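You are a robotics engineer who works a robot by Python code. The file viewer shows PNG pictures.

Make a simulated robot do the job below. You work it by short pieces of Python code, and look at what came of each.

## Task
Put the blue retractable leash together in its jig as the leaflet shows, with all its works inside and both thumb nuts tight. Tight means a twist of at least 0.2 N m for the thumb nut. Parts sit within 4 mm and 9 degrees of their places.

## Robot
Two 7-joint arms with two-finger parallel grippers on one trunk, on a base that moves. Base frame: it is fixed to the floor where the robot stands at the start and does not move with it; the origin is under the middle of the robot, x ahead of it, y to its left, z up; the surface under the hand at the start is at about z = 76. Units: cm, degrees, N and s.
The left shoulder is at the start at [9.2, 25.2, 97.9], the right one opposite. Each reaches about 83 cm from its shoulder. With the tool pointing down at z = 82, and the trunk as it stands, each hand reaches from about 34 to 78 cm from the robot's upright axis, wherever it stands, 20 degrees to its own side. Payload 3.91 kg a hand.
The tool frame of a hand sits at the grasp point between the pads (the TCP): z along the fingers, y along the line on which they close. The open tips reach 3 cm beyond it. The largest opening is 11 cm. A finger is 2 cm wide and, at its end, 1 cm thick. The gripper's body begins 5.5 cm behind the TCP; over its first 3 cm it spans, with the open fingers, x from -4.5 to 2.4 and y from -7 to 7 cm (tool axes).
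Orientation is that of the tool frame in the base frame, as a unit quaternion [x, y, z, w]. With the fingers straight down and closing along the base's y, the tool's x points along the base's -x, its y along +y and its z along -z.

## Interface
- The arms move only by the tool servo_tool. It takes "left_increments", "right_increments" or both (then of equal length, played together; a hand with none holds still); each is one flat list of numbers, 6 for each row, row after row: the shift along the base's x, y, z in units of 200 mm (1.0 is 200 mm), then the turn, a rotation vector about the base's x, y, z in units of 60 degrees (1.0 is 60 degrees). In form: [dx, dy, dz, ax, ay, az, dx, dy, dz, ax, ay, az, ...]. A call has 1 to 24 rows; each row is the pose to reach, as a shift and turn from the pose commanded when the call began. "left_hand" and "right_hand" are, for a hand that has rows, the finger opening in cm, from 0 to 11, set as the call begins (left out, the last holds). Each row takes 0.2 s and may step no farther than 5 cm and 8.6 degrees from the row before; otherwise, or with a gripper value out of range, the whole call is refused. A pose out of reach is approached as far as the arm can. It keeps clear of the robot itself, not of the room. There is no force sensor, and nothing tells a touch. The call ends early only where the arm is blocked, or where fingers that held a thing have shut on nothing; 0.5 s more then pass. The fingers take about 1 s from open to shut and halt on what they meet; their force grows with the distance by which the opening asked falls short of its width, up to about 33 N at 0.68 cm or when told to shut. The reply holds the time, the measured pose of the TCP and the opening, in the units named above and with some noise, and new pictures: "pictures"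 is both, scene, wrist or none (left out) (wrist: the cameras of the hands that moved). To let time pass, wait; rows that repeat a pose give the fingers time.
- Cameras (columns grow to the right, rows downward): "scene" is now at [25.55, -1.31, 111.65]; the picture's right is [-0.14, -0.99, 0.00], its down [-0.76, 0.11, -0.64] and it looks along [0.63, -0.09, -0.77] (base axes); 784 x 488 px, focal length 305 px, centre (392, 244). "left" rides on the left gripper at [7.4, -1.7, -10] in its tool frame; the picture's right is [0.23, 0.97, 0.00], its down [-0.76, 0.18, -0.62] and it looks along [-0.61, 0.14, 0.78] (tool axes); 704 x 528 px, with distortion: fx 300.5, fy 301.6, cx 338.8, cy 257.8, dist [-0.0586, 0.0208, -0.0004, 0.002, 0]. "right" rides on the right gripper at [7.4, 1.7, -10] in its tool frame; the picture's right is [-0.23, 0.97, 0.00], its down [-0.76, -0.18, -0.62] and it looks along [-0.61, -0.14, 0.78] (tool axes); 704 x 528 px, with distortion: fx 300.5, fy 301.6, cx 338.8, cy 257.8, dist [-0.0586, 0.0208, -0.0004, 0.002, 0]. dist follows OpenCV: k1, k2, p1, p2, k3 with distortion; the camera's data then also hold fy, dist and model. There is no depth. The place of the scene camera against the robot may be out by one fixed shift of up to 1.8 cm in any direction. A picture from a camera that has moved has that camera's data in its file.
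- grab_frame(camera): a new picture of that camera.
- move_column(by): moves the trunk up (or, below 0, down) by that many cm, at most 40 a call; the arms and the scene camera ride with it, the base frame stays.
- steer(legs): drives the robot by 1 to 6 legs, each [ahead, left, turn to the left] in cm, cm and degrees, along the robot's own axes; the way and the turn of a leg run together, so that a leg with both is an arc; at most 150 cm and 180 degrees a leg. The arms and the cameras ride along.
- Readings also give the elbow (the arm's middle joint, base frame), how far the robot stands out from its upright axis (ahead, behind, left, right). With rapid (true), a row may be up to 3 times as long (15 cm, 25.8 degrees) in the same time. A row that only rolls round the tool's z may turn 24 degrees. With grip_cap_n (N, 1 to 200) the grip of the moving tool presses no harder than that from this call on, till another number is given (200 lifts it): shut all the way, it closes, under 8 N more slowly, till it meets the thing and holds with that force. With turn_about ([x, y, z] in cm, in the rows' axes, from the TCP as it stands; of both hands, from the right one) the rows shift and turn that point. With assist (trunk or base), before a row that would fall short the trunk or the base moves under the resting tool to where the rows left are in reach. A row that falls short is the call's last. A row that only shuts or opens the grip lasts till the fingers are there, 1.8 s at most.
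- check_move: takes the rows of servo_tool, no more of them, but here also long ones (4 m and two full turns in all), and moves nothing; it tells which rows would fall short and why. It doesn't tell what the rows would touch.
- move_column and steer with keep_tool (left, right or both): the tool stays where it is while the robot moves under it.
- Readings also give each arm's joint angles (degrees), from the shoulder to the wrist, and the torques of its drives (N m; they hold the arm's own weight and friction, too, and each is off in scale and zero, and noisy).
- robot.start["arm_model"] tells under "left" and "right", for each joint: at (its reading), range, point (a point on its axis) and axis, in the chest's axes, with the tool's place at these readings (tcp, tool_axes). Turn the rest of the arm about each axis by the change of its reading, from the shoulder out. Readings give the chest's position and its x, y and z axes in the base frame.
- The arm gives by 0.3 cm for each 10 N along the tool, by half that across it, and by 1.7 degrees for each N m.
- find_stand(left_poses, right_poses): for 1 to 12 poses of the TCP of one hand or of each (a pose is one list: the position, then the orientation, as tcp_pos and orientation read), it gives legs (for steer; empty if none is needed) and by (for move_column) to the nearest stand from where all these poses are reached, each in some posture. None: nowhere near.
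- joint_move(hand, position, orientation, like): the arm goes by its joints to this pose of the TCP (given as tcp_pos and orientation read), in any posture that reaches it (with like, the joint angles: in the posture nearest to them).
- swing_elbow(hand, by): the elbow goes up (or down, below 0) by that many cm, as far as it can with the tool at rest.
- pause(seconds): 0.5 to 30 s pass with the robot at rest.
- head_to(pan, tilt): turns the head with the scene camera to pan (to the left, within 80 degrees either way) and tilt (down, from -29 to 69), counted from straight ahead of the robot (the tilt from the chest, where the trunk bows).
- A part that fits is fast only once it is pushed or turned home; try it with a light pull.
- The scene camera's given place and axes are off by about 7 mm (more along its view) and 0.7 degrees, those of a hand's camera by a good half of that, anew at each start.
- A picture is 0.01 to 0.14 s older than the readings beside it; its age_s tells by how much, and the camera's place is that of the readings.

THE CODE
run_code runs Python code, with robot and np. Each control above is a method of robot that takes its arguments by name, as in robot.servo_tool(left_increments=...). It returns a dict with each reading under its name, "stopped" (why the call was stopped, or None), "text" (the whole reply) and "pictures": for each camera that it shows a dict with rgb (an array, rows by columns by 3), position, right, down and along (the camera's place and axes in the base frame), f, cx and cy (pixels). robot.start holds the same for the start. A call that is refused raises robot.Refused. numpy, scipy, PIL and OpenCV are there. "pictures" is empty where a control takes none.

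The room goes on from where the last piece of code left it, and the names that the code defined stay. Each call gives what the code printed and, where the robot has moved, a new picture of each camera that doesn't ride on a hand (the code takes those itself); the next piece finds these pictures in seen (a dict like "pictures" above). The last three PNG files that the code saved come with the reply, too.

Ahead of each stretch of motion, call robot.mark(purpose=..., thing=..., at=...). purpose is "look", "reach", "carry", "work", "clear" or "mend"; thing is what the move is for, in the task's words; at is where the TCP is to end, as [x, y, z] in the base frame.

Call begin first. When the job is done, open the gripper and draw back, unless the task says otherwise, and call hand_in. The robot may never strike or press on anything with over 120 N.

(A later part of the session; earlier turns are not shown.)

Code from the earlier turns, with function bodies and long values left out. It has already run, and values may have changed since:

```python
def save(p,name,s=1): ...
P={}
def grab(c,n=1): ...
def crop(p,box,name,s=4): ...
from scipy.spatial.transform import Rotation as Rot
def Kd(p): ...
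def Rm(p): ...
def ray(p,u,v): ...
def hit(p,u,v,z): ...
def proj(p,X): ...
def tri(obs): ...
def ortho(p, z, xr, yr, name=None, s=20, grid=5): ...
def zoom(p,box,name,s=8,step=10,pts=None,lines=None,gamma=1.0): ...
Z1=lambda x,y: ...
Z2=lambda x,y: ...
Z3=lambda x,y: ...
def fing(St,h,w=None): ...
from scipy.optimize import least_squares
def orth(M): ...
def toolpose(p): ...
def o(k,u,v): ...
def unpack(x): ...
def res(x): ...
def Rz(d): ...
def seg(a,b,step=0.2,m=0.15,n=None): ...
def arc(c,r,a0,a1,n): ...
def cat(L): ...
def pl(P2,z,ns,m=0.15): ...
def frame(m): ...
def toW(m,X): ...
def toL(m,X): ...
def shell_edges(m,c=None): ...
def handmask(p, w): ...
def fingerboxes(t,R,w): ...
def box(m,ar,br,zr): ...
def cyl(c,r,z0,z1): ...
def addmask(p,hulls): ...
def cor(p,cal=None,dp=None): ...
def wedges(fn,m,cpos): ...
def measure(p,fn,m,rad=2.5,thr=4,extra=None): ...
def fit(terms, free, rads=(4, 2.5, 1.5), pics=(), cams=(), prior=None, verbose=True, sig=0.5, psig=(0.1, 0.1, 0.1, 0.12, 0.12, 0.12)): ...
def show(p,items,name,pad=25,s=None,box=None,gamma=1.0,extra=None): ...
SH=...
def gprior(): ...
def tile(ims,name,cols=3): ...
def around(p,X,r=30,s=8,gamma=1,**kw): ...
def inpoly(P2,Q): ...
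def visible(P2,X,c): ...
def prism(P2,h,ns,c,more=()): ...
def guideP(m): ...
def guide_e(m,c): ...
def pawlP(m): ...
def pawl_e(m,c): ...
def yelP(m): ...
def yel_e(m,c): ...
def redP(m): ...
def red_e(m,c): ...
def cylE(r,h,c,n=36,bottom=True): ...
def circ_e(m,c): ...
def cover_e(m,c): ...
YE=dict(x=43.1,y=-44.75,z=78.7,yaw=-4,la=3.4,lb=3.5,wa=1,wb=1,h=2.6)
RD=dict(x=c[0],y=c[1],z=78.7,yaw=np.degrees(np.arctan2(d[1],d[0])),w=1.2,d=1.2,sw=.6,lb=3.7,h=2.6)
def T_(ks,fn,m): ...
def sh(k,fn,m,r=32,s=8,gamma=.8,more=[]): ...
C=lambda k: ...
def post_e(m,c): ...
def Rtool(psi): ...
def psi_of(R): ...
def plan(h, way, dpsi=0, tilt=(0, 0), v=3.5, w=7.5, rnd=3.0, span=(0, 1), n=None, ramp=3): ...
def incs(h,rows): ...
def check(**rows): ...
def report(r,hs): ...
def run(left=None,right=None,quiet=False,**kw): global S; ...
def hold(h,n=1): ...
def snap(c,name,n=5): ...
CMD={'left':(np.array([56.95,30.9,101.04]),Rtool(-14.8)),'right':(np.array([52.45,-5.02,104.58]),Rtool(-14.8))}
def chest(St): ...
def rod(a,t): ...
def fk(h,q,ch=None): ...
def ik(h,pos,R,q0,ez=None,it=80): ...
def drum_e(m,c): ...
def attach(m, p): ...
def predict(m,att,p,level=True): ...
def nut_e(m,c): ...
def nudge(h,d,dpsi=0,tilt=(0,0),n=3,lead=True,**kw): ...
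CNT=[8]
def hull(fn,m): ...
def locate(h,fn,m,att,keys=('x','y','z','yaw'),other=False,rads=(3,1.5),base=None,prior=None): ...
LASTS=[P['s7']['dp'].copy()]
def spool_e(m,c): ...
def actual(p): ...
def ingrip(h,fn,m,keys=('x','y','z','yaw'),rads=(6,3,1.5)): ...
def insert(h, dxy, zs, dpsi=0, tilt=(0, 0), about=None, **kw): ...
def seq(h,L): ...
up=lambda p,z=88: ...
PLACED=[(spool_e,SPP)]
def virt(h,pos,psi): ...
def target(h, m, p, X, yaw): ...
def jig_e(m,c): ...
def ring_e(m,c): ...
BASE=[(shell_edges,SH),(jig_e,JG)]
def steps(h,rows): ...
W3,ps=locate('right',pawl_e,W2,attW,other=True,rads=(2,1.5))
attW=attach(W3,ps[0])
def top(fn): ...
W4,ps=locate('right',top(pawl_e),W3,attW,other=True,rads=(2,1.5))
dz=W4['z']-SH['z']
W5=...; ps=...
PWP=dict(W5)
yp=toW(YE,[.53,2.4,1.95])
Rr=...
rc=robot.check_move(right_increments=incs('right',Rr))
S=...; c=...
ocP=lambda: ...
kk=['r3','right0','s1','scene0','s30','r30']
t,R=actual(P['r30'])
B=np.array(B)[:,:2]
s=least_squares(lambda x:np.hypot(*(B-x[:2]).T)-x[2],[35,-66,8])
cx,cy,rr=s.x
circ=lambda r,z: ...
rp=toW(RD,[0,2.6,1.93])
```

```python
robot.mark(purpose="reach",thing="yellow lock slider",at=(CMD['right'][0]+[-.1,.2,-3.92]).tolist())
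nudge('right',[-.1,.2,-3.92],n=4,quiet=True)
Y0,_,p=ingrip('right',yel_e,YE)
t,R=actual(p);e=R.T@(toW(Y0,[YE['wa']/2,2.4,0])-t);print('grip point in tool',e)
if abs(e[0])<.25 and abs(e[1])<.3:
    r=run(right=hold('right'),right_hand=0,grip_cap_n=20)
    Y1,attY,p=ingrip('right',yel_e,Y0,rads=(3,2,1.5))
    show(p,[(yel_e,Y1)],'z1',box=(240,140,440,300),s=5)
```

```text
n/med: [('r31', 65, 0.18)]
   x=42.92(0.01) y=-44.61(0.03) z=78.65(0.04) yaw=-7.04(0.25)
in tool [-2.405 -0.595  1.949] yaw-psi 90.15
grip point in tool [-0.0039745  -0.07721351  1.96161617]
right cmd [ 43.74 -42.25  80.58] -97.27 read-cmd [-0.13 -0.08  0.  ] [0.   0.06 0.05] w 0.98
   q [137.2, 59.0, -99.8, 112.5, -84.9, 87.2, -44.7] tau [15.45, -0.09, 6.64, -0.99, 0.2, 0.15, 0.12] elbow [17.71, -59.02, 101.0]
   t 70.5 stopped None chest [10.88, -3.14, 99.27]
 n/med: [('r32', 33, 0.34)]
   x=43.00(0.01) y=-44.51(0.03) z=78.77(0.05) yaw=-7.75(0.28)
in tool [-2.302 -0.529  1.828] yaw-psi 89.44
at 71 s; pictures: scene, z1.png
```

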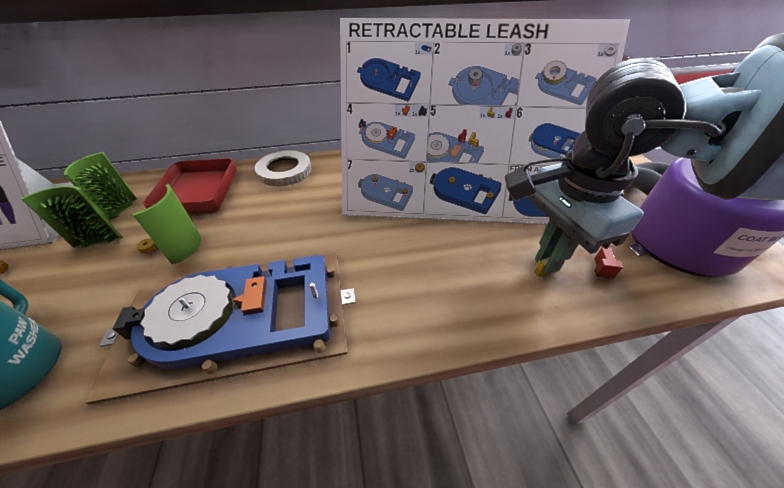

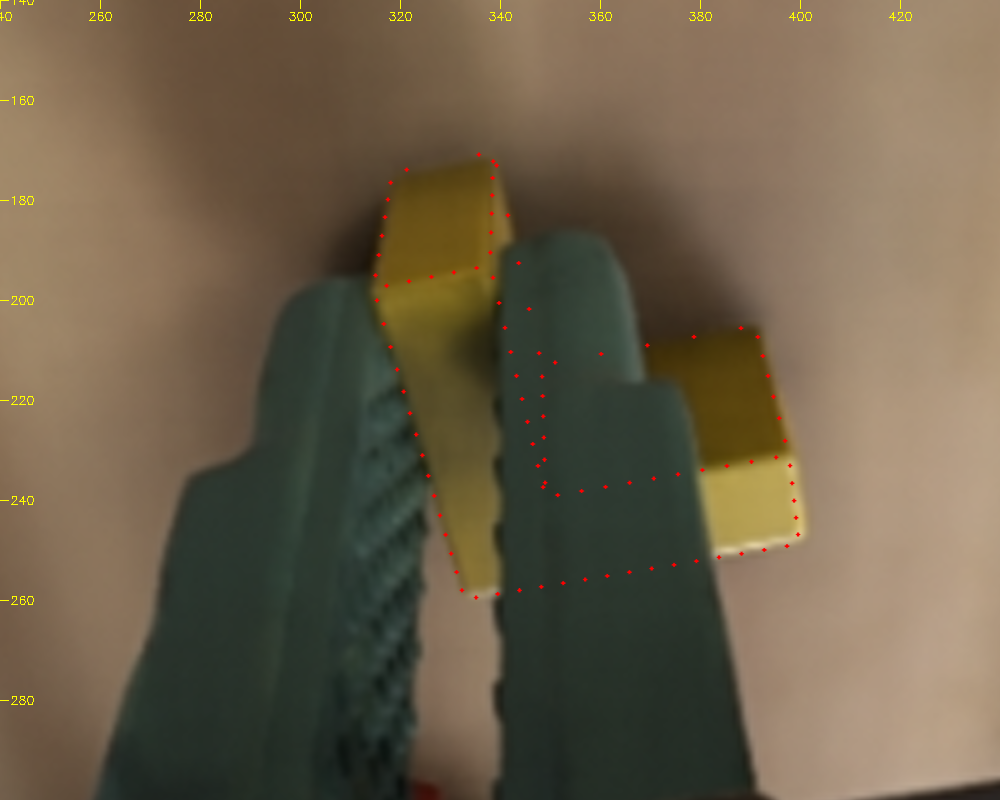

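```python
Y1=dict(Y1,z=78.67,yaw=-7.2);fit([(p,yel_e,Y1)],[(Y1,['x','y'])],rads=(2.5,1.5));attY=attach(Y1,p)
YT=[11.08,3.87]
gt,ga=target('right',Y1,p,toW(SH,[*YT,.5+2.54]),SH['yaw']);gt-=[.06,-.01,0];print(gt,ga)
c=CMD['right'][0]
Rr=plan('right',[[c[0],c[1],87.3],[gt[0],gt[1],87.3],gt],dpsi=ga-psi_of(CMD['right'][1]),rnd=[4,3],span=(.05,.9),w=8.2,v=3.5);print(len(Rr),steps('right',Rr))
rc=robot.check_move(right_increments=incs('right',Rr));print(rc['text'])
if 'every row' in rc['text']:
    robot.mark(purpose="carry",thing="yellow lock slider",at=(gt-[0,0,2.1]).tolist())
    r=run(right=Rr)
    Y2,ps=locate('right',yel_e,Y1,attY,other=True)
    print(toL(SH,frame(Y2)[0])-[*YT,0],frame(Y2)[0]-toW(SH,[*YT,0]))
    M=dict(Y2);fit([(p,yel_e,M) for p in ps],[(M,['x','y','z','yaw','rx','ry','la','lb','wa','wb','h'])],rads=(1.5,));print(toL(SH,toW(M,[[*a,-M['h']] for a in yelP(M)])).round(2))
    tile([sh(p['name'],yel_e,Y2,64,4,more=BASE[:1],gamma=.8) for p in ps],'z1')
```

```text
n/med: [('r32', 32, 0.42)]
   x=43.00(0.01) y=-44.59(0.01)
[60.65462866 -9.55184344 83.79092773] -195.0934198966824
19 (np.float64(3.22), np.float64(7.57))
every row is in reach
right cmd [60.65 -9.55 83.79] 164.91 read-cmd [0.08 0.05 0.19] [0.31 0.03 0.15] w 0.98
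   q [140.4, -4.0, -102.8, 62.7, -71.7, 83.9, 64.4] tau [21.43, 3.88, 5.52, -2.07, 0.01, 0.04, 0.16] elbow [38.39, -31.12, 105.13]
   t 74.8 stopped None chest [10.91, -3.17, 99.05]
 n/med: [('r33', 81, 0.14)]
   dp r33 [-0.05  0.09  0.03  0.04  0.03  0.06]
 n/med: [('s33', 193, 0.1)]
   dp s33 [-0.03 -0.1   0.04 -0.04  0.04 -0.  ]
 n/med: [('l33', 202, 0.15)]
   dp l33 [ 0.01  0.02  0.03 -0.13  0.12  0.23]
predicted [58.627 -8.453 81.98 ] -104.94
 n/med: [('r33', 33, 0.31), ('s33', 37, 0.19), ('l33', 54, 0.28)]
   x=58.66(0.01) y=-8.48(0.01) z=82.04(0.01) yaw=-104.82(0.21)
tool seen - cmd [ 0.13 -0.03  0.12]
[0.0178878  0.10081699 3.22661942] [ 0.09267587 -0.04353413  3.22661942]
 n/med: [('r33', 31, 0.16), ('s33', 37, 0.19), ('l33', 53, 0.26)]
   x=58.67(0.01) y=-8.47(0.01) z=82.03(0.02) yaw=-104.84(0.28) rx=-0.01(0.37) ry=-0.17(0.30) la=3.38(0.02) lb=3.54(0.02) wa=1.07(0.02) wb=1.07(0.02) h=2.53(0.03)
[[11.09  3.98  0.69]
 [14.47  4.    0.69]
 [14.47  5.07  0.69]
 [12.16  5.06  0.7 ]
 [12.15  7.53  0.7 ]
 [11.08  7.52  0.7 ]]
at 75 s; pictures: scene, z1.png
```

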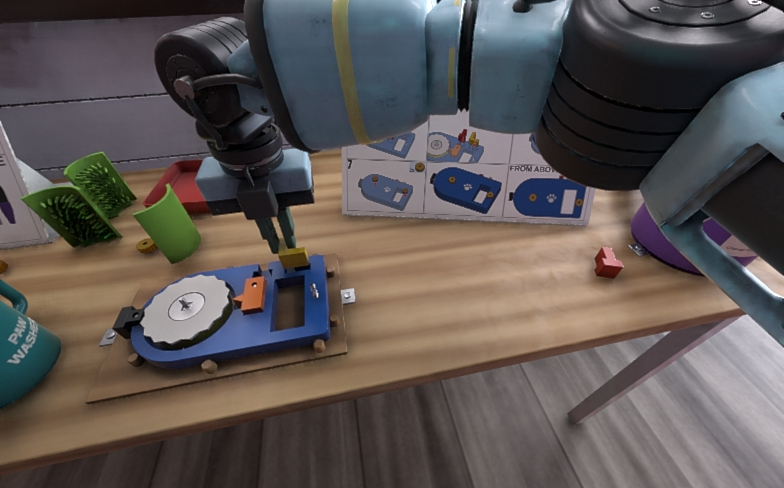

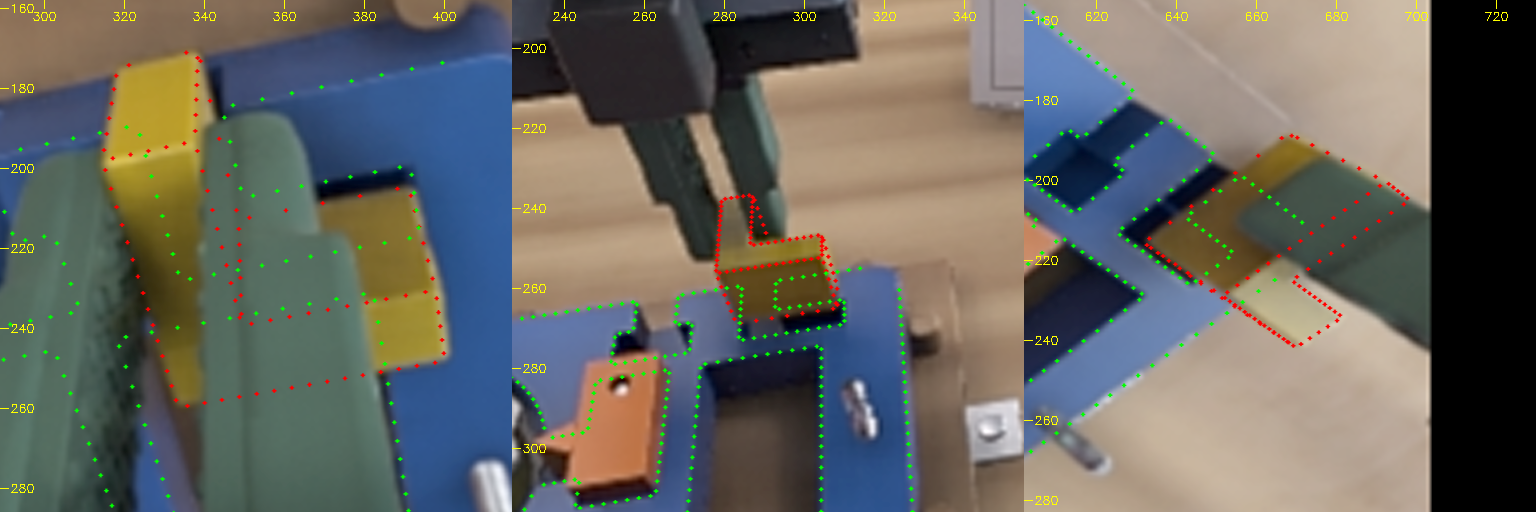

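```python
Y2=dict(M,rx=0,ry=0);attY=attach(Y2,ps[0]);YT=[11.07,3.865]
insert('right',[-.105,.04],[.2,.4],dpsi=-.25,about=toW(Y2,[.5,.5,0]))
Y3,ps=locate('right',yel_e,Y2,attY,other=True,rads=(2,1.5))
print(toL(SH,toW(Y3,[[*a,-Y3['h']] for a in yelP(Y3)])).round(2).tolist(),frame(Y3)[0]-toW(SH,[*YT,0]))
tile([sh(p['name'],yel_e,Y3,64,4,more=BASE[:1],gamma=.8) for p in ps],'z1')
```

```text
right cmd [60.55 -9.52 83.39] 164.66 read-cmd [ 0.06 -0.16  0.09] [0.31 0.03 0.4 ] w 0.98
   q [140.2, -3.8, -103.0, 63.3, -72.0, 83.4, 64.9] tau [20.58, 4.17, 5.47, -2.65, 0.05, 0.07, 0.08] elbow [38.54, -31.18, 104.81]
   t 75.5 stopped None chest [10.92, -3.18, 99.05]
 n/med: [('r34', 82, 0.1)]
   dp r34 [0.02 0.12 0.06 0.06 0.01 0.02]
 n/med: [('s34', 181, 0.11)]
   dp s34 [-0.03 -0.11  0.05 -0.06  0.03  0.02]
 n/med: [('l34', 197, 0.15)]
   dp l34 [ 0.    0.02  0.04 -0.14  0.08  0.2 ]
predicted [58.523 -8.506 81.63 ] -104.87
 n/med: [('r34', 28, 0.12), ('s34', 38, 0.39), ('l34', 55, 0.25)]
   x=58.50(0.01) y=-8.50(0.01) z=81.63(0.01) yaw=-104.60(0.21)
tool seen - cmd [ 0.09 -0.1   0.12]
[[11.16, 3.82, 0.29], [14.55, 3.85, 0.29], [14.54, 4.92, 0.29], [12.22, 4.9, 0.29], [12.2, 7.38, 0.29], [11.13, 7.37, 0.29]] [-0.06390541 -0.08008478  2.81494063]
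at 76 s; pictures: scene, z1.png
```

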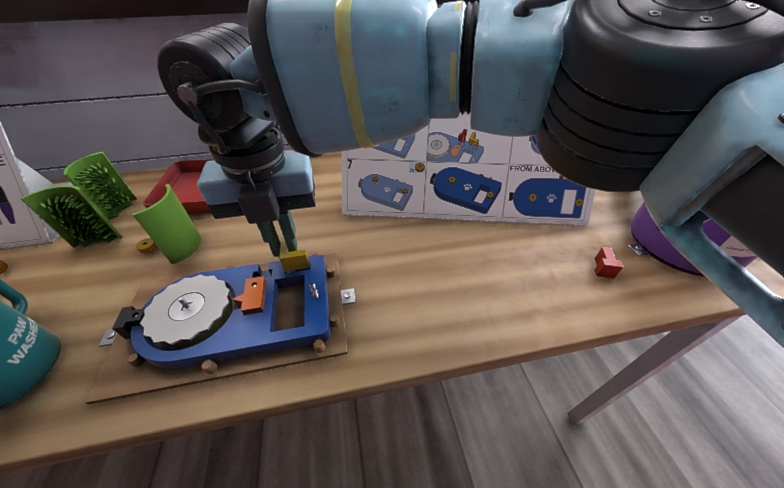

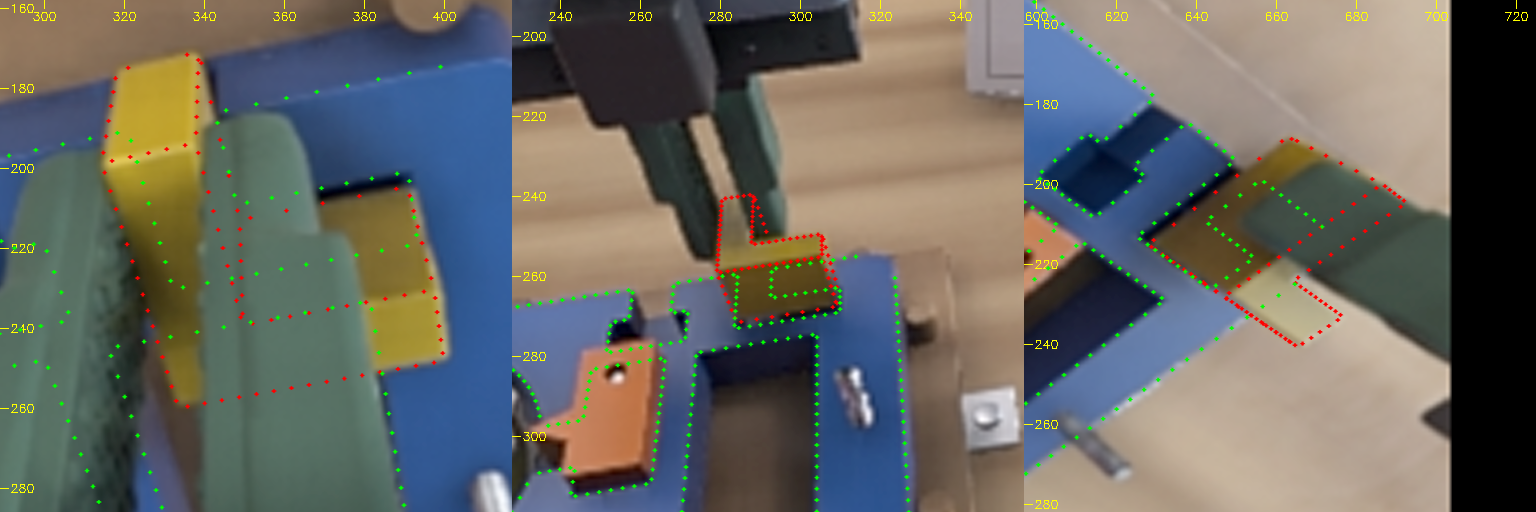

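```python
insert('right',[.04,.06],[.1,.25,.45,.62],dpsi=-.3,about=toW(Y3,[.5,.5,0]))
Y4,ps=locate('right',top(yel_e),Y3,attY,other=True,rads=(2,1.5))
print(toL(SH,toW(Y4,[[*a,-Y3['h']] for a in yelP(Y3)])).round(2).tolist(),frame(Y4)[0]-toW(SH,[*YT,0]))
tile([sh(p['name'],top(yel_e),Y4,64,4,more=BASE[:1],gamma=.8) for p in ps],'z1')
```

```text
right cmd [60.59 -9.47 82.77] 164.36 read-cmd [-0.09 -0.07  0.17] [0.2  0.05 0.13] w 0.98
   q [139.6, -3.9, -103.3, 63.5, -72.3, 82.8, 65.5] tau [20.91, 3.26, 5.51, -2.8, 0.1, 0.12, 0.11] elbow [38.72, -31.39, 104.38]
   t 76.6 stopped None chest [10.92, -3.18, 99.05]
 n/med: [('r35', 79, 0.12)]
   dp r35 [-0.    0.02  0.02  0.02  0.   -0.04]
 n/med: [('s35', 176, 0.13)]
   dp s35 [-0.03 -0.1   0.05 -0.07  0.03  0.03]
 n/med: [('l35', 193, 0.16)]
   dp l35 [-0.    0.03  0.02 -0.16  0.08  0.21]
predicted [58.537 -8.43  80.984] -105.34
 n/med: [('r35', 19, 0.11), ('s35', 29, 0.32), ('l35', 38, 0.48)]
   x=58.56(0.01) y=-8.42(0.01) z=80.99(0.02) yaw=-105.77(0.28)
tool seen - cmd [ 0.05 -0.09  0.1 ]
[[11.07, 3.86, -0.35], [14.45, 3.82, -0.35], [14.46, 4.89, -0.35], [12.15, 4.92, -0.35], [12.18, 7.39, -0.35], [11.11, 7.4, -0.35]] [-0.00787529  0.00187541  2.17336066]
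at 77 s; pictures: scene, z1.png
```

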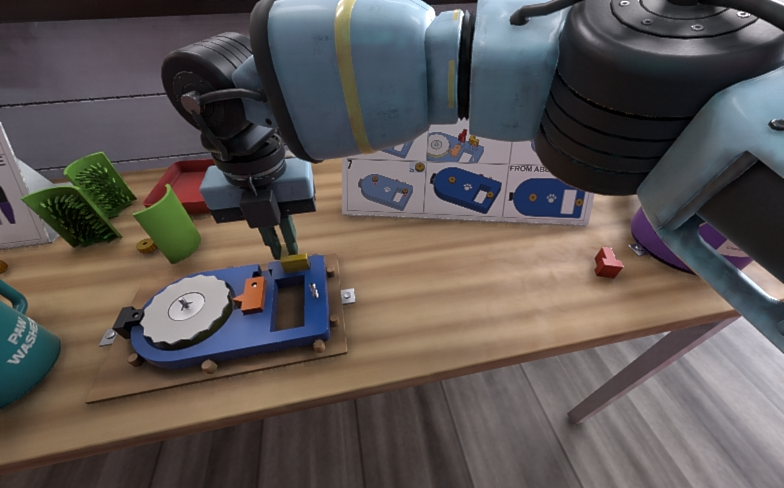

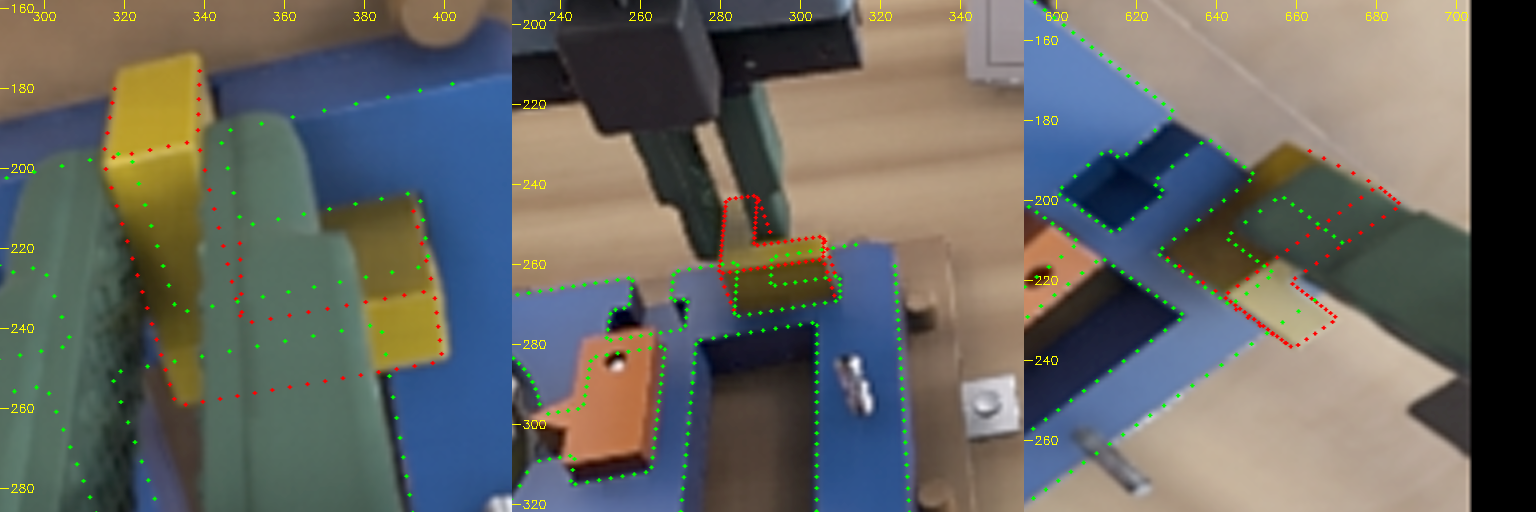

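```python
insert('right',[.01,0],[.35,.8,1.1,1.24],dpsi=.15)
Y5,ps=locate('right',top(yel_e),Y4,attY,other=True,rads=(2,1.5))
print(frame(Y5)[0]-toW(SH,[*YT,0]))
tile([sh(p['name'],top(yel_e),Y5,64,4,more=BASE[:1],gamma=.8) for p in ps],'z1')
# outline of the gripper body, from the pictures
p=P['s30'];t,R,w=p['hands']['right']
def wire(t,R,xr,yr,zr):
    L=[np.array([[xr[0],yr[0],z],[xr[1],yr[0],z],[xr[1],yr[1],z],[xr[0],yr[1],z],[xr[0],yr[0],z]]) for z in zr]+[np.array([[x,y,zr[0]],[x,y,zr[1]]]) for x in xr for y in yr]
    return [l@R.T+t for l in L]
a=zoom(cor(p),(500,110,690,270),None,4,20,lines=wire(t,R,(-2.4,2.4),(-6.5,6.5),(-5.5,-11)))
p=P['s35'];t,R,w=p['hands']['right']
b=zoom(cor(p),(160,110,350,270),None,4,20,lines=wire(t,R,(-2.4,2.4),(-6.5,6.5),(-5.5,-11)))
tile([a,b],'z2')
```

```text
right cmd [60.6  -9.47 81.53] 164.51 read-cmd [-0.1  -0.04  0.03] [ 0.2   0.05 -0.02] w 0.98
   q [138.6, -3.9, -103.9, 63.7, -73.0, 81.9, 65.7] tau [19.44, 3.37, 5.07, -1.74, -0.01, -0.05, 0.2] elbow [38.61, -31.41, 103.92]
   t 77.6 stopped None chest [10.91, -3.18, 99.06]
 n/med: [('r36', 69, 0.12)]
   dp r36 [0.01 0.02 0.1  0.03 0.01 0.  ]
 n/med: [('s36', 168, 0.13)]
   dp s36 [-0.05 -0.1   0.07 -0.08  0.04  0.03]
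 n/med: [('l36', 171, 0.14)]
   dp l36 [ 0.01  0.01 -0.02 -0.16  0.13  0.2 ]
predicted [58.534 -8.44  79.783] -105.34
 n/med: [('r36', 11, 0.08), ('s36', 17, 0.19), ('l36', 22, 0.18)]
   x=58.58(0.02) y=-8.44(0.01) z=79.83(0.02) yaw=-104.92(0.44)
tool seen - cmd [ 0.04 -0.1   0.13]
[ 0.0090089  -0.02265687  1.01562675]
at 78 s; pictures: scene, z1.png, z2.png
```

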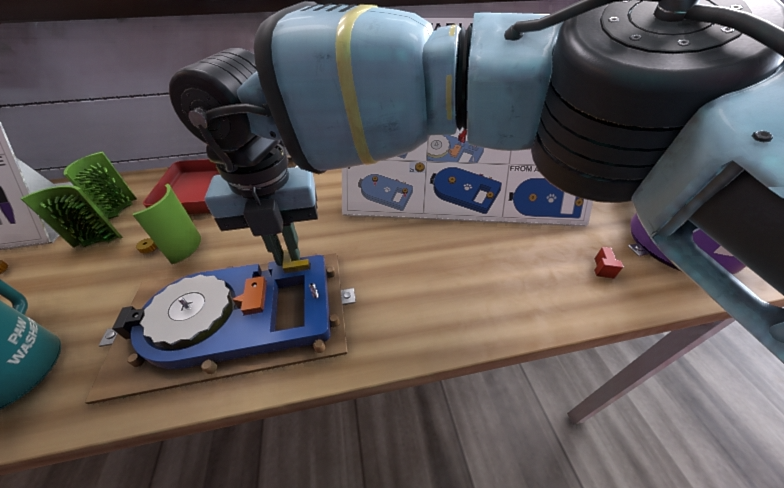

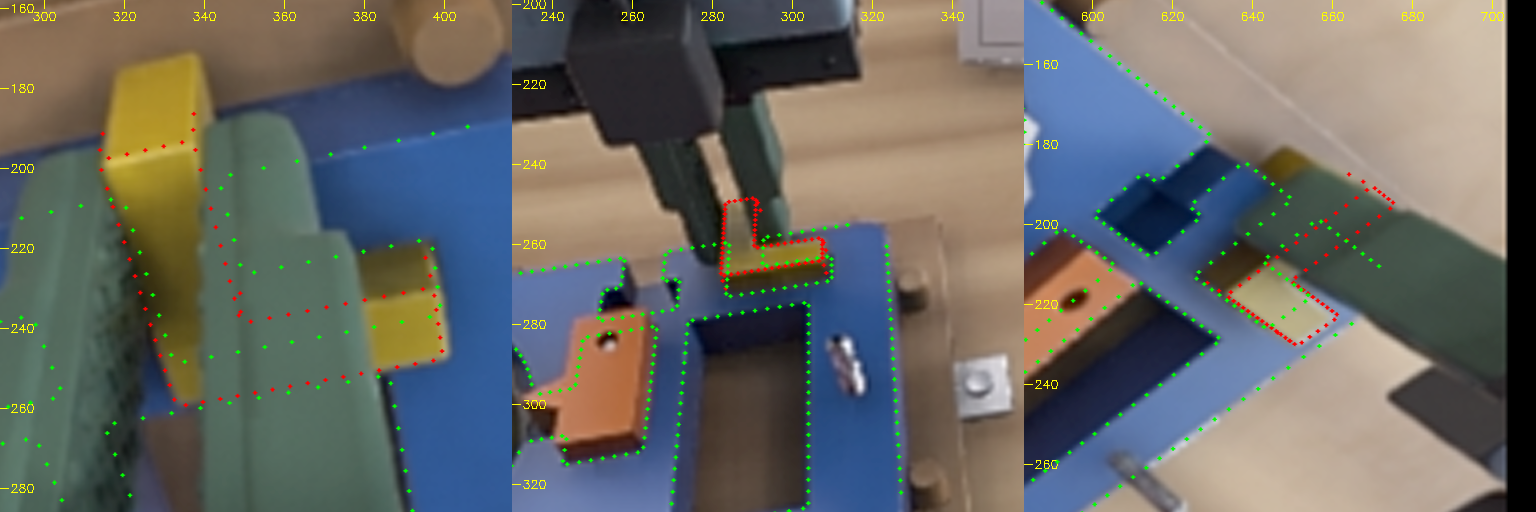

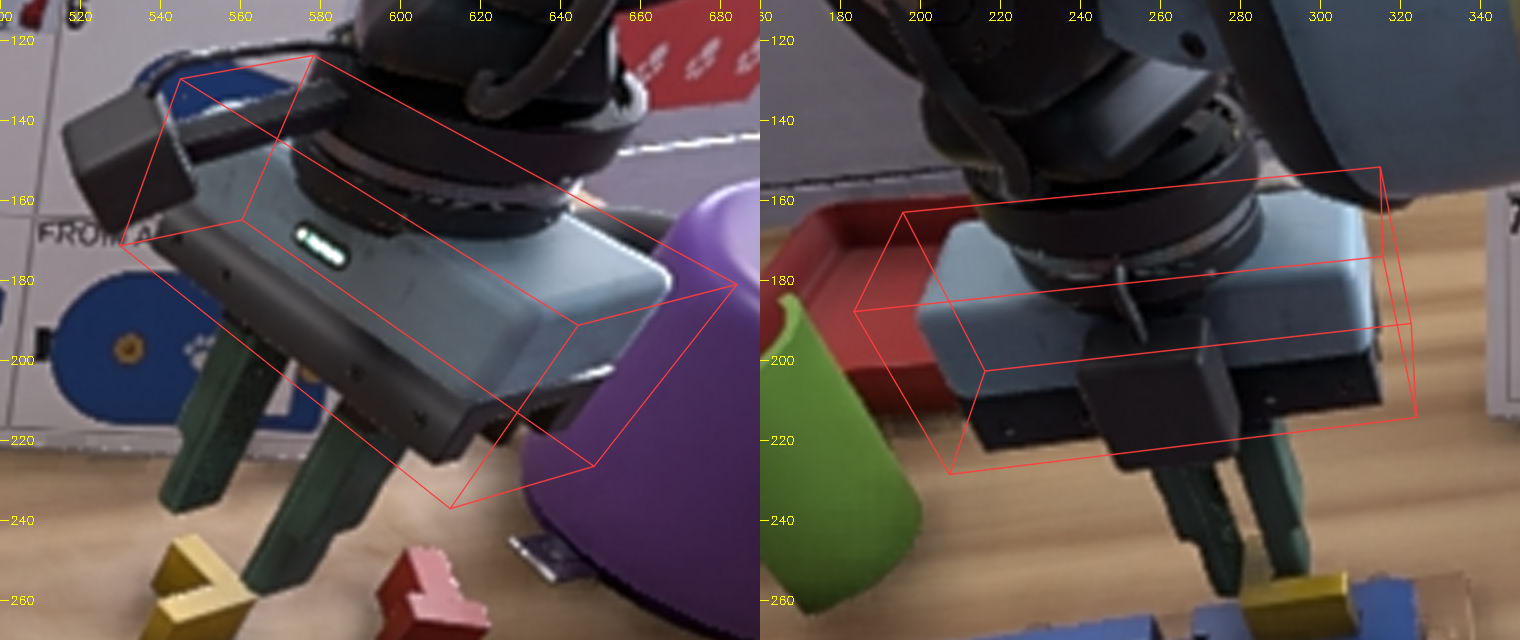

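```python
YEP=dict(Y5);PLACED.append((yel_e,YEP))
rp=toW(RD,[0,2.55,1.93])+[-.1,.22,0];c=CMD['right'][0]
Rr=hold('right')+plan('right',[[c[0],c[1],89],[rp[0],rp[1],89],[rp[0],rp[1],84.5]],dpsi=RD['yaw']-90+195.49,rnd=[3,4],span=(.1,.8),w=8,v=4);print(len(Rr),steps('right',Rr))
q=np.array(S['right_joint angles']);n_=np.array([.854,-.521])
for pos,R in Rr[4::2]:
    q,e,mg=ik('right',pos,R,q,104);pp_=fk('right',q)[2];cam=pos+R.apply([8.5,2,-11])
    d=min(np.hypot(*((pp_[4]+(pp_[5]-pp_[4])*f)[:2]-[cx,cy])) for f in np.linspace(0,1,10))
    print(pos.round(1),'cam to leaflet %.1f'%((cam[2]-2-76.2)*.53-n_@(cam[:2]-[48.1,-57])),'forearm axis to cage axis %.1f'%d)
rc=robot.check_move(right_increments=incs('right',Rr));print(rc['text'])
```

```text
18 (np.float64(3.97), np.float64(2.9))
[ 59.1 -12.7  89. ] cam to leaflet 16.6 forearm axis to cage axis 38.5
[ 55.7 -19.9  89. ] cam to leaflet 15.8 forearm axis to cage axis 30.6
[ 52.3 -27.1  89. ] cam to leaflet 15.0 forearm axis to cage axis 23.6
[ 49.  -34.2  89. ] cam to leaflet 14.3 forearm axis to cage axis 18.2
[ 45.6 -41.4  89. ] cam to leaflet 13.7 forearm axis to cage axis 15.9
[ 42.2 -48.6  88.9] cam to leaflet 12.8 forearm axis to cage axis 14.7
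[ 41.  -51.2  85.5] cam to leaflet 10.7 forearm axis to cage axis 13.7
every row is in reach
at 78 s; pictures: scene
```

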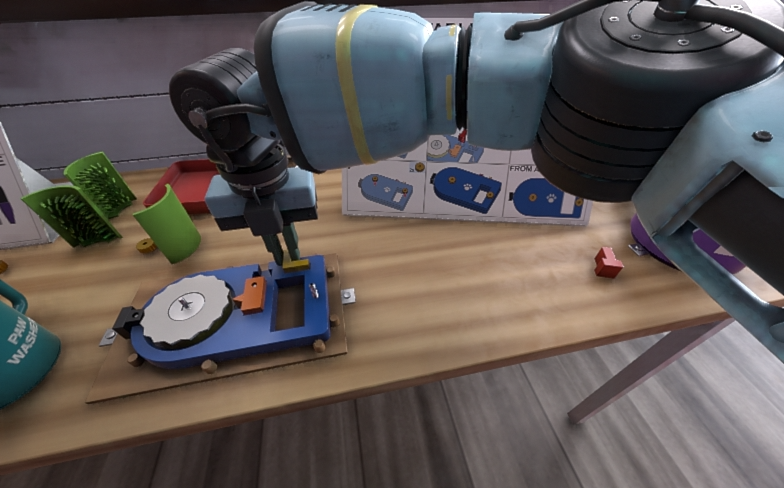

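```python
robot.mark(purpose="reach",thing="red brake button",at=rp.tolist())
r=run(right=Rr,right_hand=3.0)
for c,n in[('right','r37'),('scene','s37')]: snap(c,n)
CNT[0]=38;P['s37']['dp']=LASTS[0].copy()
fit([(P['s37'],shell_edges,SH,ocP())],[],rads=(3,1.5),pics=[P['s37']])
fit(T_(['r37'],red_e,RD),[],rads=(6,3),pics=[P['r37']],psig=(.3,.3,.3,.1,.1,.1))
fit(T_(['r3','right0','s1','scene0','s30','r30','s37','r37'],red_e,RD),[(RD,[k for k in RD if k not in('rx','ry')])],rads=(2,1.5),pics=[P[k] for k in['r37','r30']])
t,R=actual(P['r37']);dR_=toW(RD,[0,2.55,1.93])-t;print('tool-cmd',t-CMD['right'][0],'grip point - tool',dR_)
show(P['r37'],[(red_e,RD)],'z1',box=(0,0,704,380),s=2);zoom(P['s37'],(484,0,784,320),'z2',3,20);
```

```text
right cmd [ 40.99 -51.21  84.5 ] 141.64 read-cmd [0.11 0.01 0.16] [ 0.19  0.04 -0.07] w 2.97
   q [147.5, 69.5, -105.0, 108.4, -81.9, 91.4, 61.6] tau [13.68, -2.2, 6.65, -0.91, 0.04, 0.04, 0.21] elbow [11.26, -60.46, 102.04]
   t 81.9 stopped None chest [10.92, -3.18, 99.08]
 n/med: [('s37', 174, 0.08)]
   dp s37 [-0.02 -0.09  0.06 -0.08  0.04  0.14]
 n/med: [('r37', 78, 0.18)]
   dp r37 [ 0.09 -0.1  -0.14 -0.01 -0.02 -0.01]
 n/med: [('r3', 54, 0.41), ('right0', 93, 0.21), ('s1', 90, 0.19), ('scene0', 79, 0.14), ('s30', 91, 0.3), ('r30', 77, 0.25), ('s37', 91, 0.6), ('r37', 79, 0.14)]
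   x=39.09(0.01) y=-49.80(0.03) z=78.74(0.02) yaw=-128.33(0.19) w=1.22(0.01) d=1.25(0.01) sw=0.63(0.00) lb=3.67(0.01) h=2.55(0.01)
   dp r37 [ 0.07 -0.06 -0.06 -0.04 -0.1  -0.03]
   dp r30 [ 0.02 -0.02  0.13 -0.06 -0.07  0.02]
tool-cmd [ 0.17868725 -0.162679    0.07852852] grip point - tool [-0.0796272  -0.01055009 -3.90671538]
at 82 s; pictures: scene, z1.png, z2.png
```

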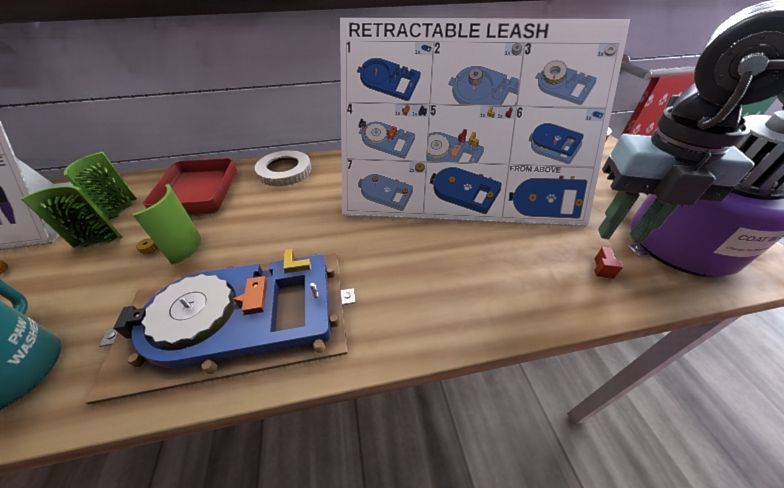

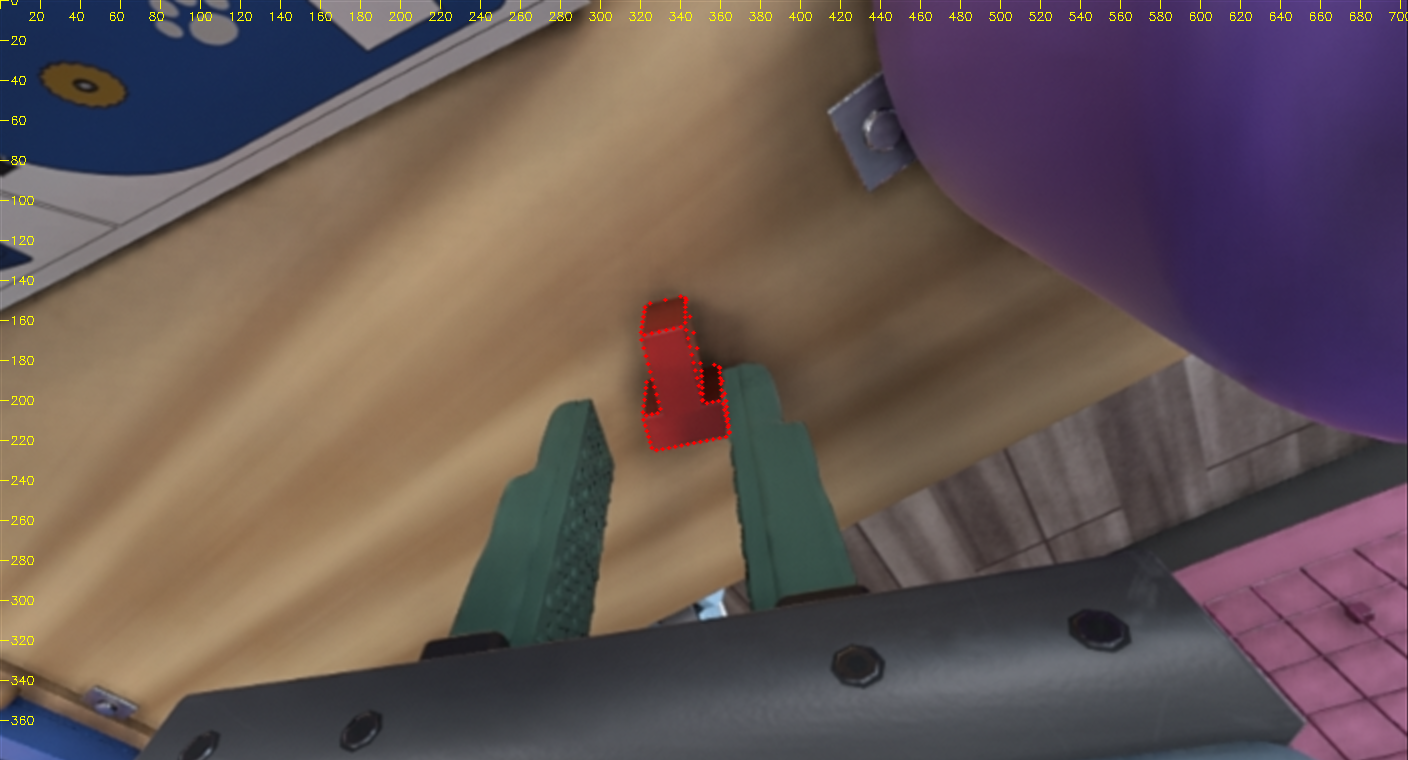

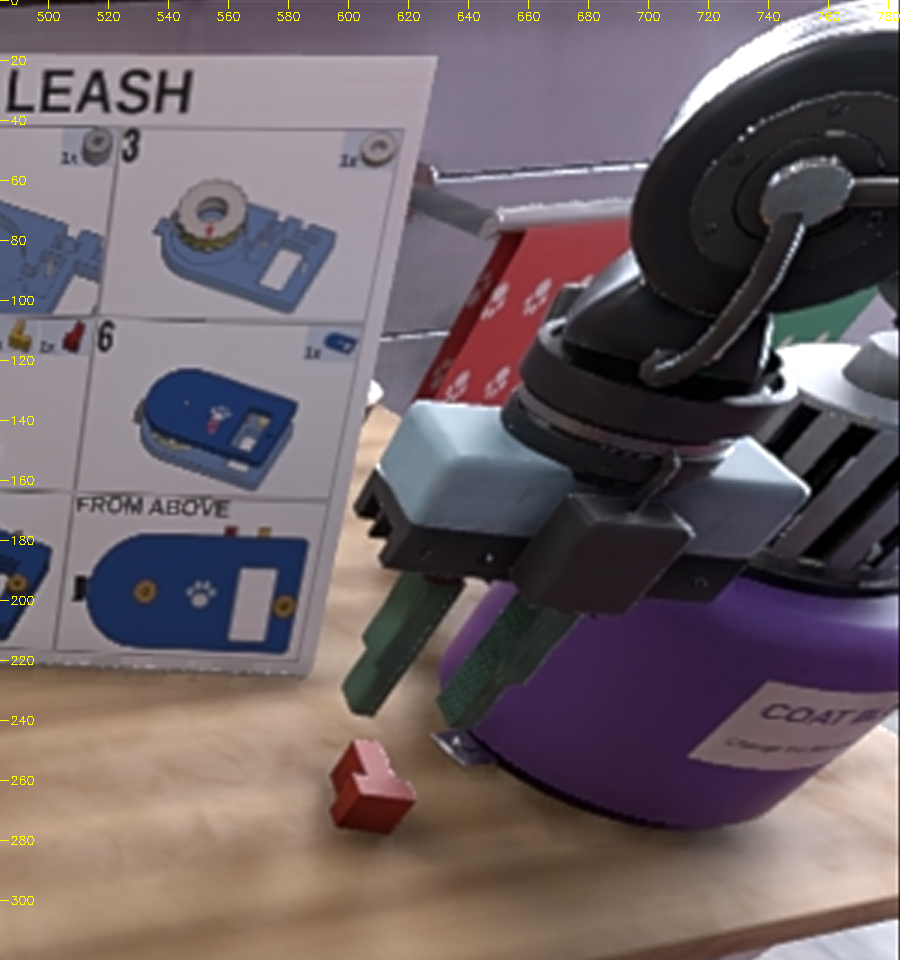

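```python
r=nudge('right',[-.03,-.03,-3.87],n=4)
R0_,_,p=ingrip('right',red_e,RD)
t,R=actual(p);e=R.T@(toW(R0_,[0,2.55,0])-t);print('grip point in tool',e)
if abs(e[0])<.22 and abs(e[1])<.3 and not r['stopped']:
    r=run(right=hold('right'),right_hand=0,grip_cap_n=20)
    R1,attR,p=ingrip('right',red_e,R0_,keys=('x','y','yaw'),rads=(3,2,1.5))
    show(p,[(red_e,R1)],'z1',box=(240,140,440,300),s=5)
```

```text
right cmd [ 40.96 -51.24  80.63] 141.64 read-cmd [ 0.08  0.05 -0.01] [ 0.19  0.04 -0.07] w 2.97
   q [143.8, 70.0, -107.7, 109.2, -85.2, 86.1, 61.7] tau [13.48, -1.84, 6.93, -0.7, 0.13, 0.12, 0.23] elbow [11.64, -60.8, 101.46]
   t 83.1 stopped None chest [10.9, -3.28, 99.17]
 n/med: [('r38', 81, 0.23)]
   x=38.94(0.02) y=-49.64(0.02) z=78.76(0.04) yaw=-128.05(0.22)
in tool [-2.648 -0.028  1.891] yaw-psi -269.75
grip point in tool [-0.09801297 -0.03931621  1.90572973]
right cmd [ 40.96 -51.24  80.63] 141.64 read-cmd [ 0.08  0.06 -0.01] [ 0.19  0.04 -0.07] w 1.22
   q [143.8, 70.0, -107.6, 109.2, -85.2, 86.1, 61.8] tau [13.83, -2.01, 7.17, -0.77, 0.14, 0.16, 0.16] elbow [11.64, -60.8, 101.46]
   t 84.2 stopped None chest [10.9, -3.28, 99.16]
 n/med: [('r39', 17, 0.21)]
   x=38.84(0.04) y=-49.77(0.07) yaw=-126.53(1.18)
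in tool [-2.642  0.132  1.887] yaw-psi -268.21
at 84 s; pictures: scene, z1.png
```

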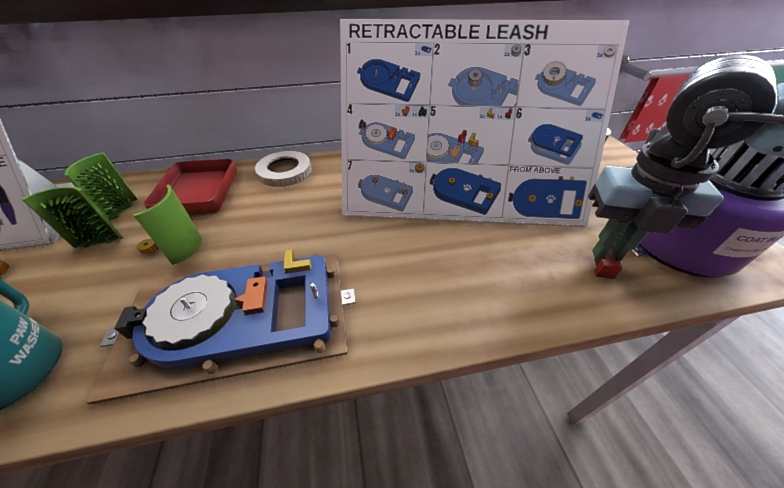

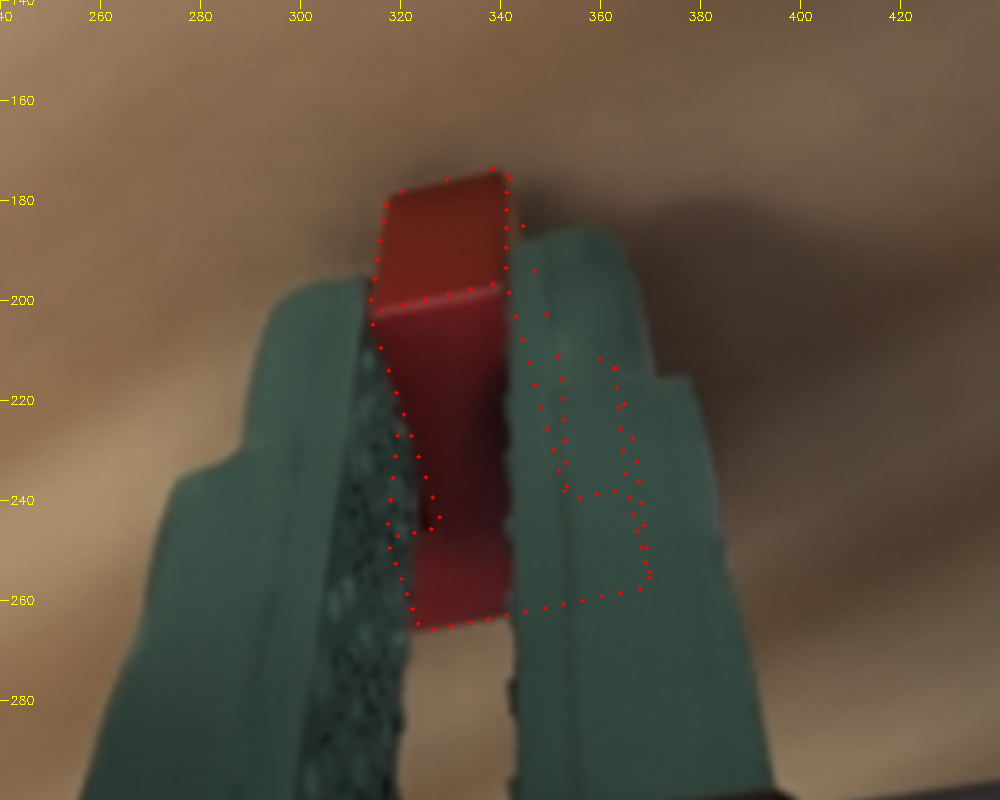

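```python
t,R=actual(p);R1['yaw']=psi_of(Rot.from_matrix(R))-270;fit([(p,red_e,R1)],[(R1,['x','y'])],rads=(2.5,1.5));attR=attach(R1,p);print(R.T@(frame(R1)[0]-t))
RT=[8.1,3.675]
gt,ga=target('right',R1,p,toW(SH,[*RT,.55+2.55]),SH['yaw']);gt-=[.12,-.05,.1];print(gt,ga)
c=CMD['right'][0]
Rr=plan('right',[[c[0],c[1],88],[gt[0],gt[1],88],gt],dpsi=ga-psi_of(CMD['right'][1]),rnd=[4,2.5],span=(.2,.85),w=8.2,v=3.5);print(len(Rr),steps('right',Rr),np.round([r[0] for r in Rr[-5:]],1).tolist())
rc=robot.check_move(right_increments=incs('right',Rr));print(rc['text'])
def corners(fnP,m): return toL(SH,toW(m,[[*a,-m['h']] for a in fnP(m)])).round(2).tolist()
if 'every row' in rc['text']:
    robot.mark(purpose="carry",thing="red brake button",at=(gt-[0,0,2.1]).tolist())
    r=run(right=Rr)
    R2,ps=locate('right',red_e,R1,attR,other=True)
    print(corners(redP,R2),frame(R2)[0]-toW(SH,[*RT,0]))
    M=dict(R2);fit([(p,red_e,M) for p in ps],[(M,['x','y','z','yaw','rx','ry','lb','w','h'])],rads=(1.5,));print(corners(redP,M))
    tile([sh(p['name'],red_e,R2,64,4,more=BASE[:1],gamma=.8) for p in ps],'z1')
```

```text
n/med: [('r39', 17, 0.26)]
   x=38.90(0.01) y=-49.67(0.01)
[-2.65710706  0.01612978  1.88737032]
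[61.59387967 -6.14075566 83.71426441] 164.89958491958637
20 (np.float64(3.46), np.float64(2.63)) [[59.4, -11.0, 88.0], [60.8, -7.8, 87.9], [61.6, -6.2, 86.3], [61.6, -6.1, 84.6], [61.6, -6.1, 83.7]]
every row is in reach
right cmd [61.59 -6.14 83.71] 164.9 read-cmd [-0.05 -0.08 -0.03] [ 0.1   0.18 -0.07] w 1.22
   q [133.3, -10.4, -90.9, 53.6, -83.8, 91.8, 64.3] tau [21.26, 3.33, 5.18, -0.72, 0.15, 0.14, 0.13] elbow [39.23, -27.36, 101.3]
   t 89.2 stopped None chest [10.82, -3.29, 98.95]
 n/med: [('r40', 79, 0.17)]
   dp r40 [ 0.09  0.12  0.1   0.05 -0.03  0.07]
 n/med: [('s40', 150, 0.17)]
   dp s40 [-0.02 -0.06  0.03 -0.07  0.02  0.09]
 n/med: [('l40', 156, 0.14)]
   dp l40 [-0.06  0.09  0.04 -0.1   0.1   0.33]
predicted [59.083 -5.464 81.845] -104.88
 n/med: [('r40', 16, 0.26), ('s40', 40, 0.18), ('l40', 64, 0.34)]
   x=59.09(0.01) y=-5.44(0.01) z=81.83(0.01) yaw=-105.14(0.28)
tool seen - cmd [0.05 0.   0.03]
[[6.84, 3.59, 0.47], [9.27, 3.59, 0.47], [9.27, 4.84, 0.47], [8.69, 4.84, 0.47], [8.69, 7.26, 0.47], [7.43, 7.26, 0.47], [7.43, 4.84, 0.47], [6.84, 4.84, 0.47]] [-0.0681839   0.06400383  3.02057409]
 n/med: [('r40', 15, 0.09), ('s40', 40, 0.12), ('l40', 64, 0.32)]
   x=59.10(0.01) y=-5.44(0.02) z=81.84(0.02) yaw=-104.99(0.32) rx=0.11(0.56) ry=0.56(0.32) lb=3.65(0.02) w=1.18(0.01) h=2.58(0.03)
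[[6.87, 3.57, 0.44], [9.24, 3.58, 0.44], [9.24, 4.82, 0.43], [8.68, 4.82, 0.43], [8.68, 7.23, 0.41], [7.42, 7.23, 0.41], [7.42, 4.82, 0.43], [6.87, 4.82, 0.43]]
at 89 s; pictures: scene, z1.png
```

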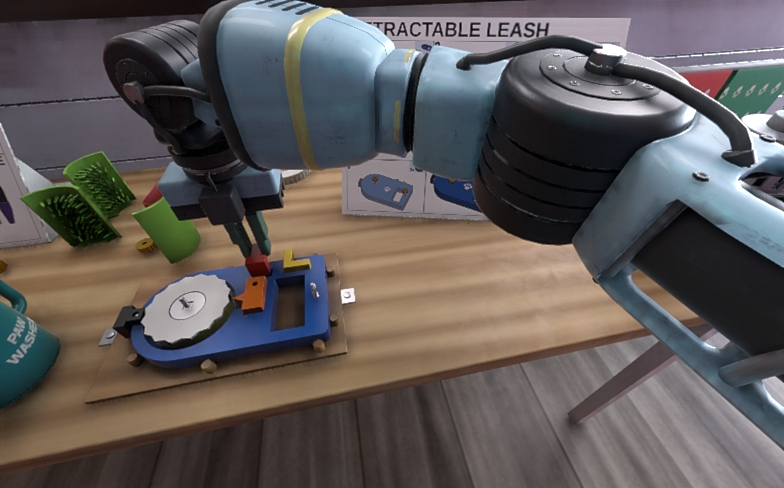

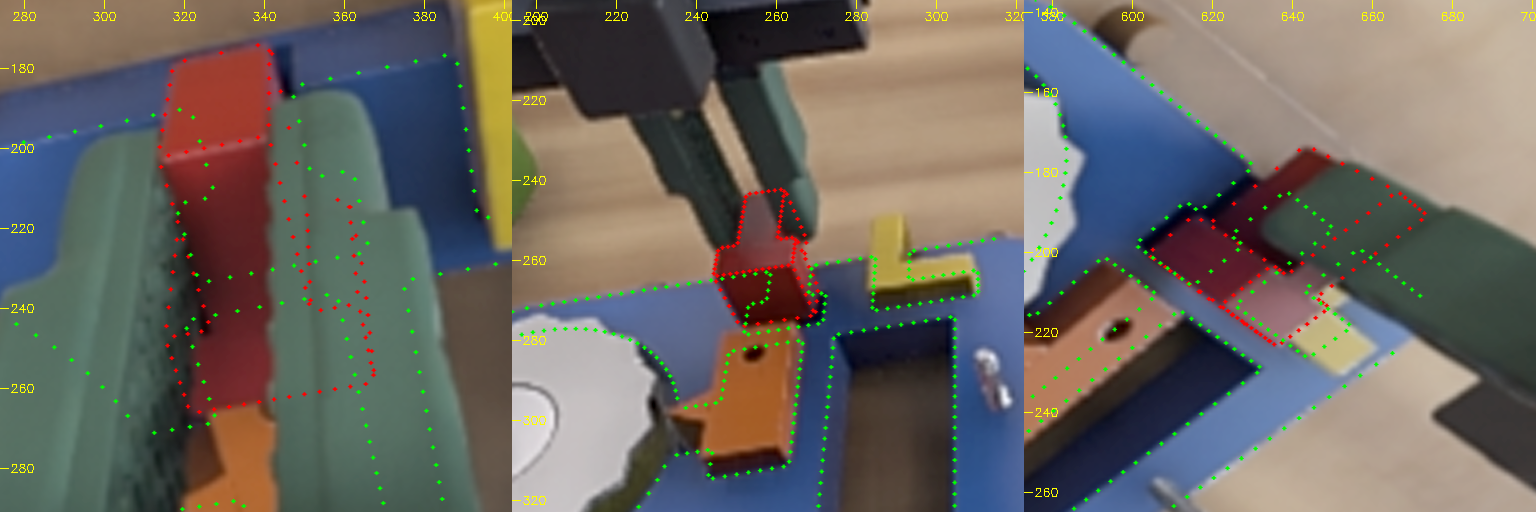

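```python
attR=attach(R2,ps[0])
insert('right',[.075,-.06],[.15,.35,.58,.76])
R3,ps=locate('right',top(red_e),R2,attR,other=True,rads=(2,1.5))
print(corners(redP,R3),frame(R3)[0]-toW(SH,[*RT,0]))
tile([sh(p['name'],top(red_e),R3,64,4,more=BASE[:1],gamma=.8) for p in ps],'z1')
```

```text
right cmd [61.67 -6.2  82.95] 164.9 read-cmd [-0.08  0.02  0.03] [ 0.1   0.18 -0.07] w 1.22
   q [132.6, -10.4, -91.3, 53.5, -84.1, 91.2, 64.2] tau [20.63, 3.15, 4.94, -0.18, 0.06, 0.06, 0.16] elbow [39.09, -27.72, 100.98]
   t 90.3 stopped None chest [10.82, -3.28, 98.95]
 n/med: [('r41', 69, 0.17)]
   dp r41 [-0.01  0.15  0.07  0.06  0.02  0.11]
 n/med: [('s41', 148, 0.16)]
   dp s41 [-0.01 -0.06  0.02 -0.07  0.01  0.11]
 n/med: [('l41', 148, 0.15)]
   dp l41 [-0.06  0.09  0.04 -0.12  0.08  0.31]
predicted [59.181 -5.486 81.116] -105.2
 n/med: [('r41', 10, 0.26), ('s41', 26, 0.18), ('l41', 46, 0.24)]
   x=59.18(0.01) y=-5.53(0.02) z=81.13(0.01) yaw=-104.53(0.33)
tool seen - cmd [0.08 0.01 0.06]
[[6.9, 3.69, -0.23], [9.33, 3.72, -0.23], [9.32, 4.96, -0.23], [8.73, 4.96, -0.23], [8.71, 7.38, -0.23], [7.45, 7.36, -0.23], [7.47, 4.94, -0.23], [6.89, 4.94, -0.23]] [ 0.0242207  -0.02233612  2.31689378]
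at 90 s; pictures: scene, z1.png
```

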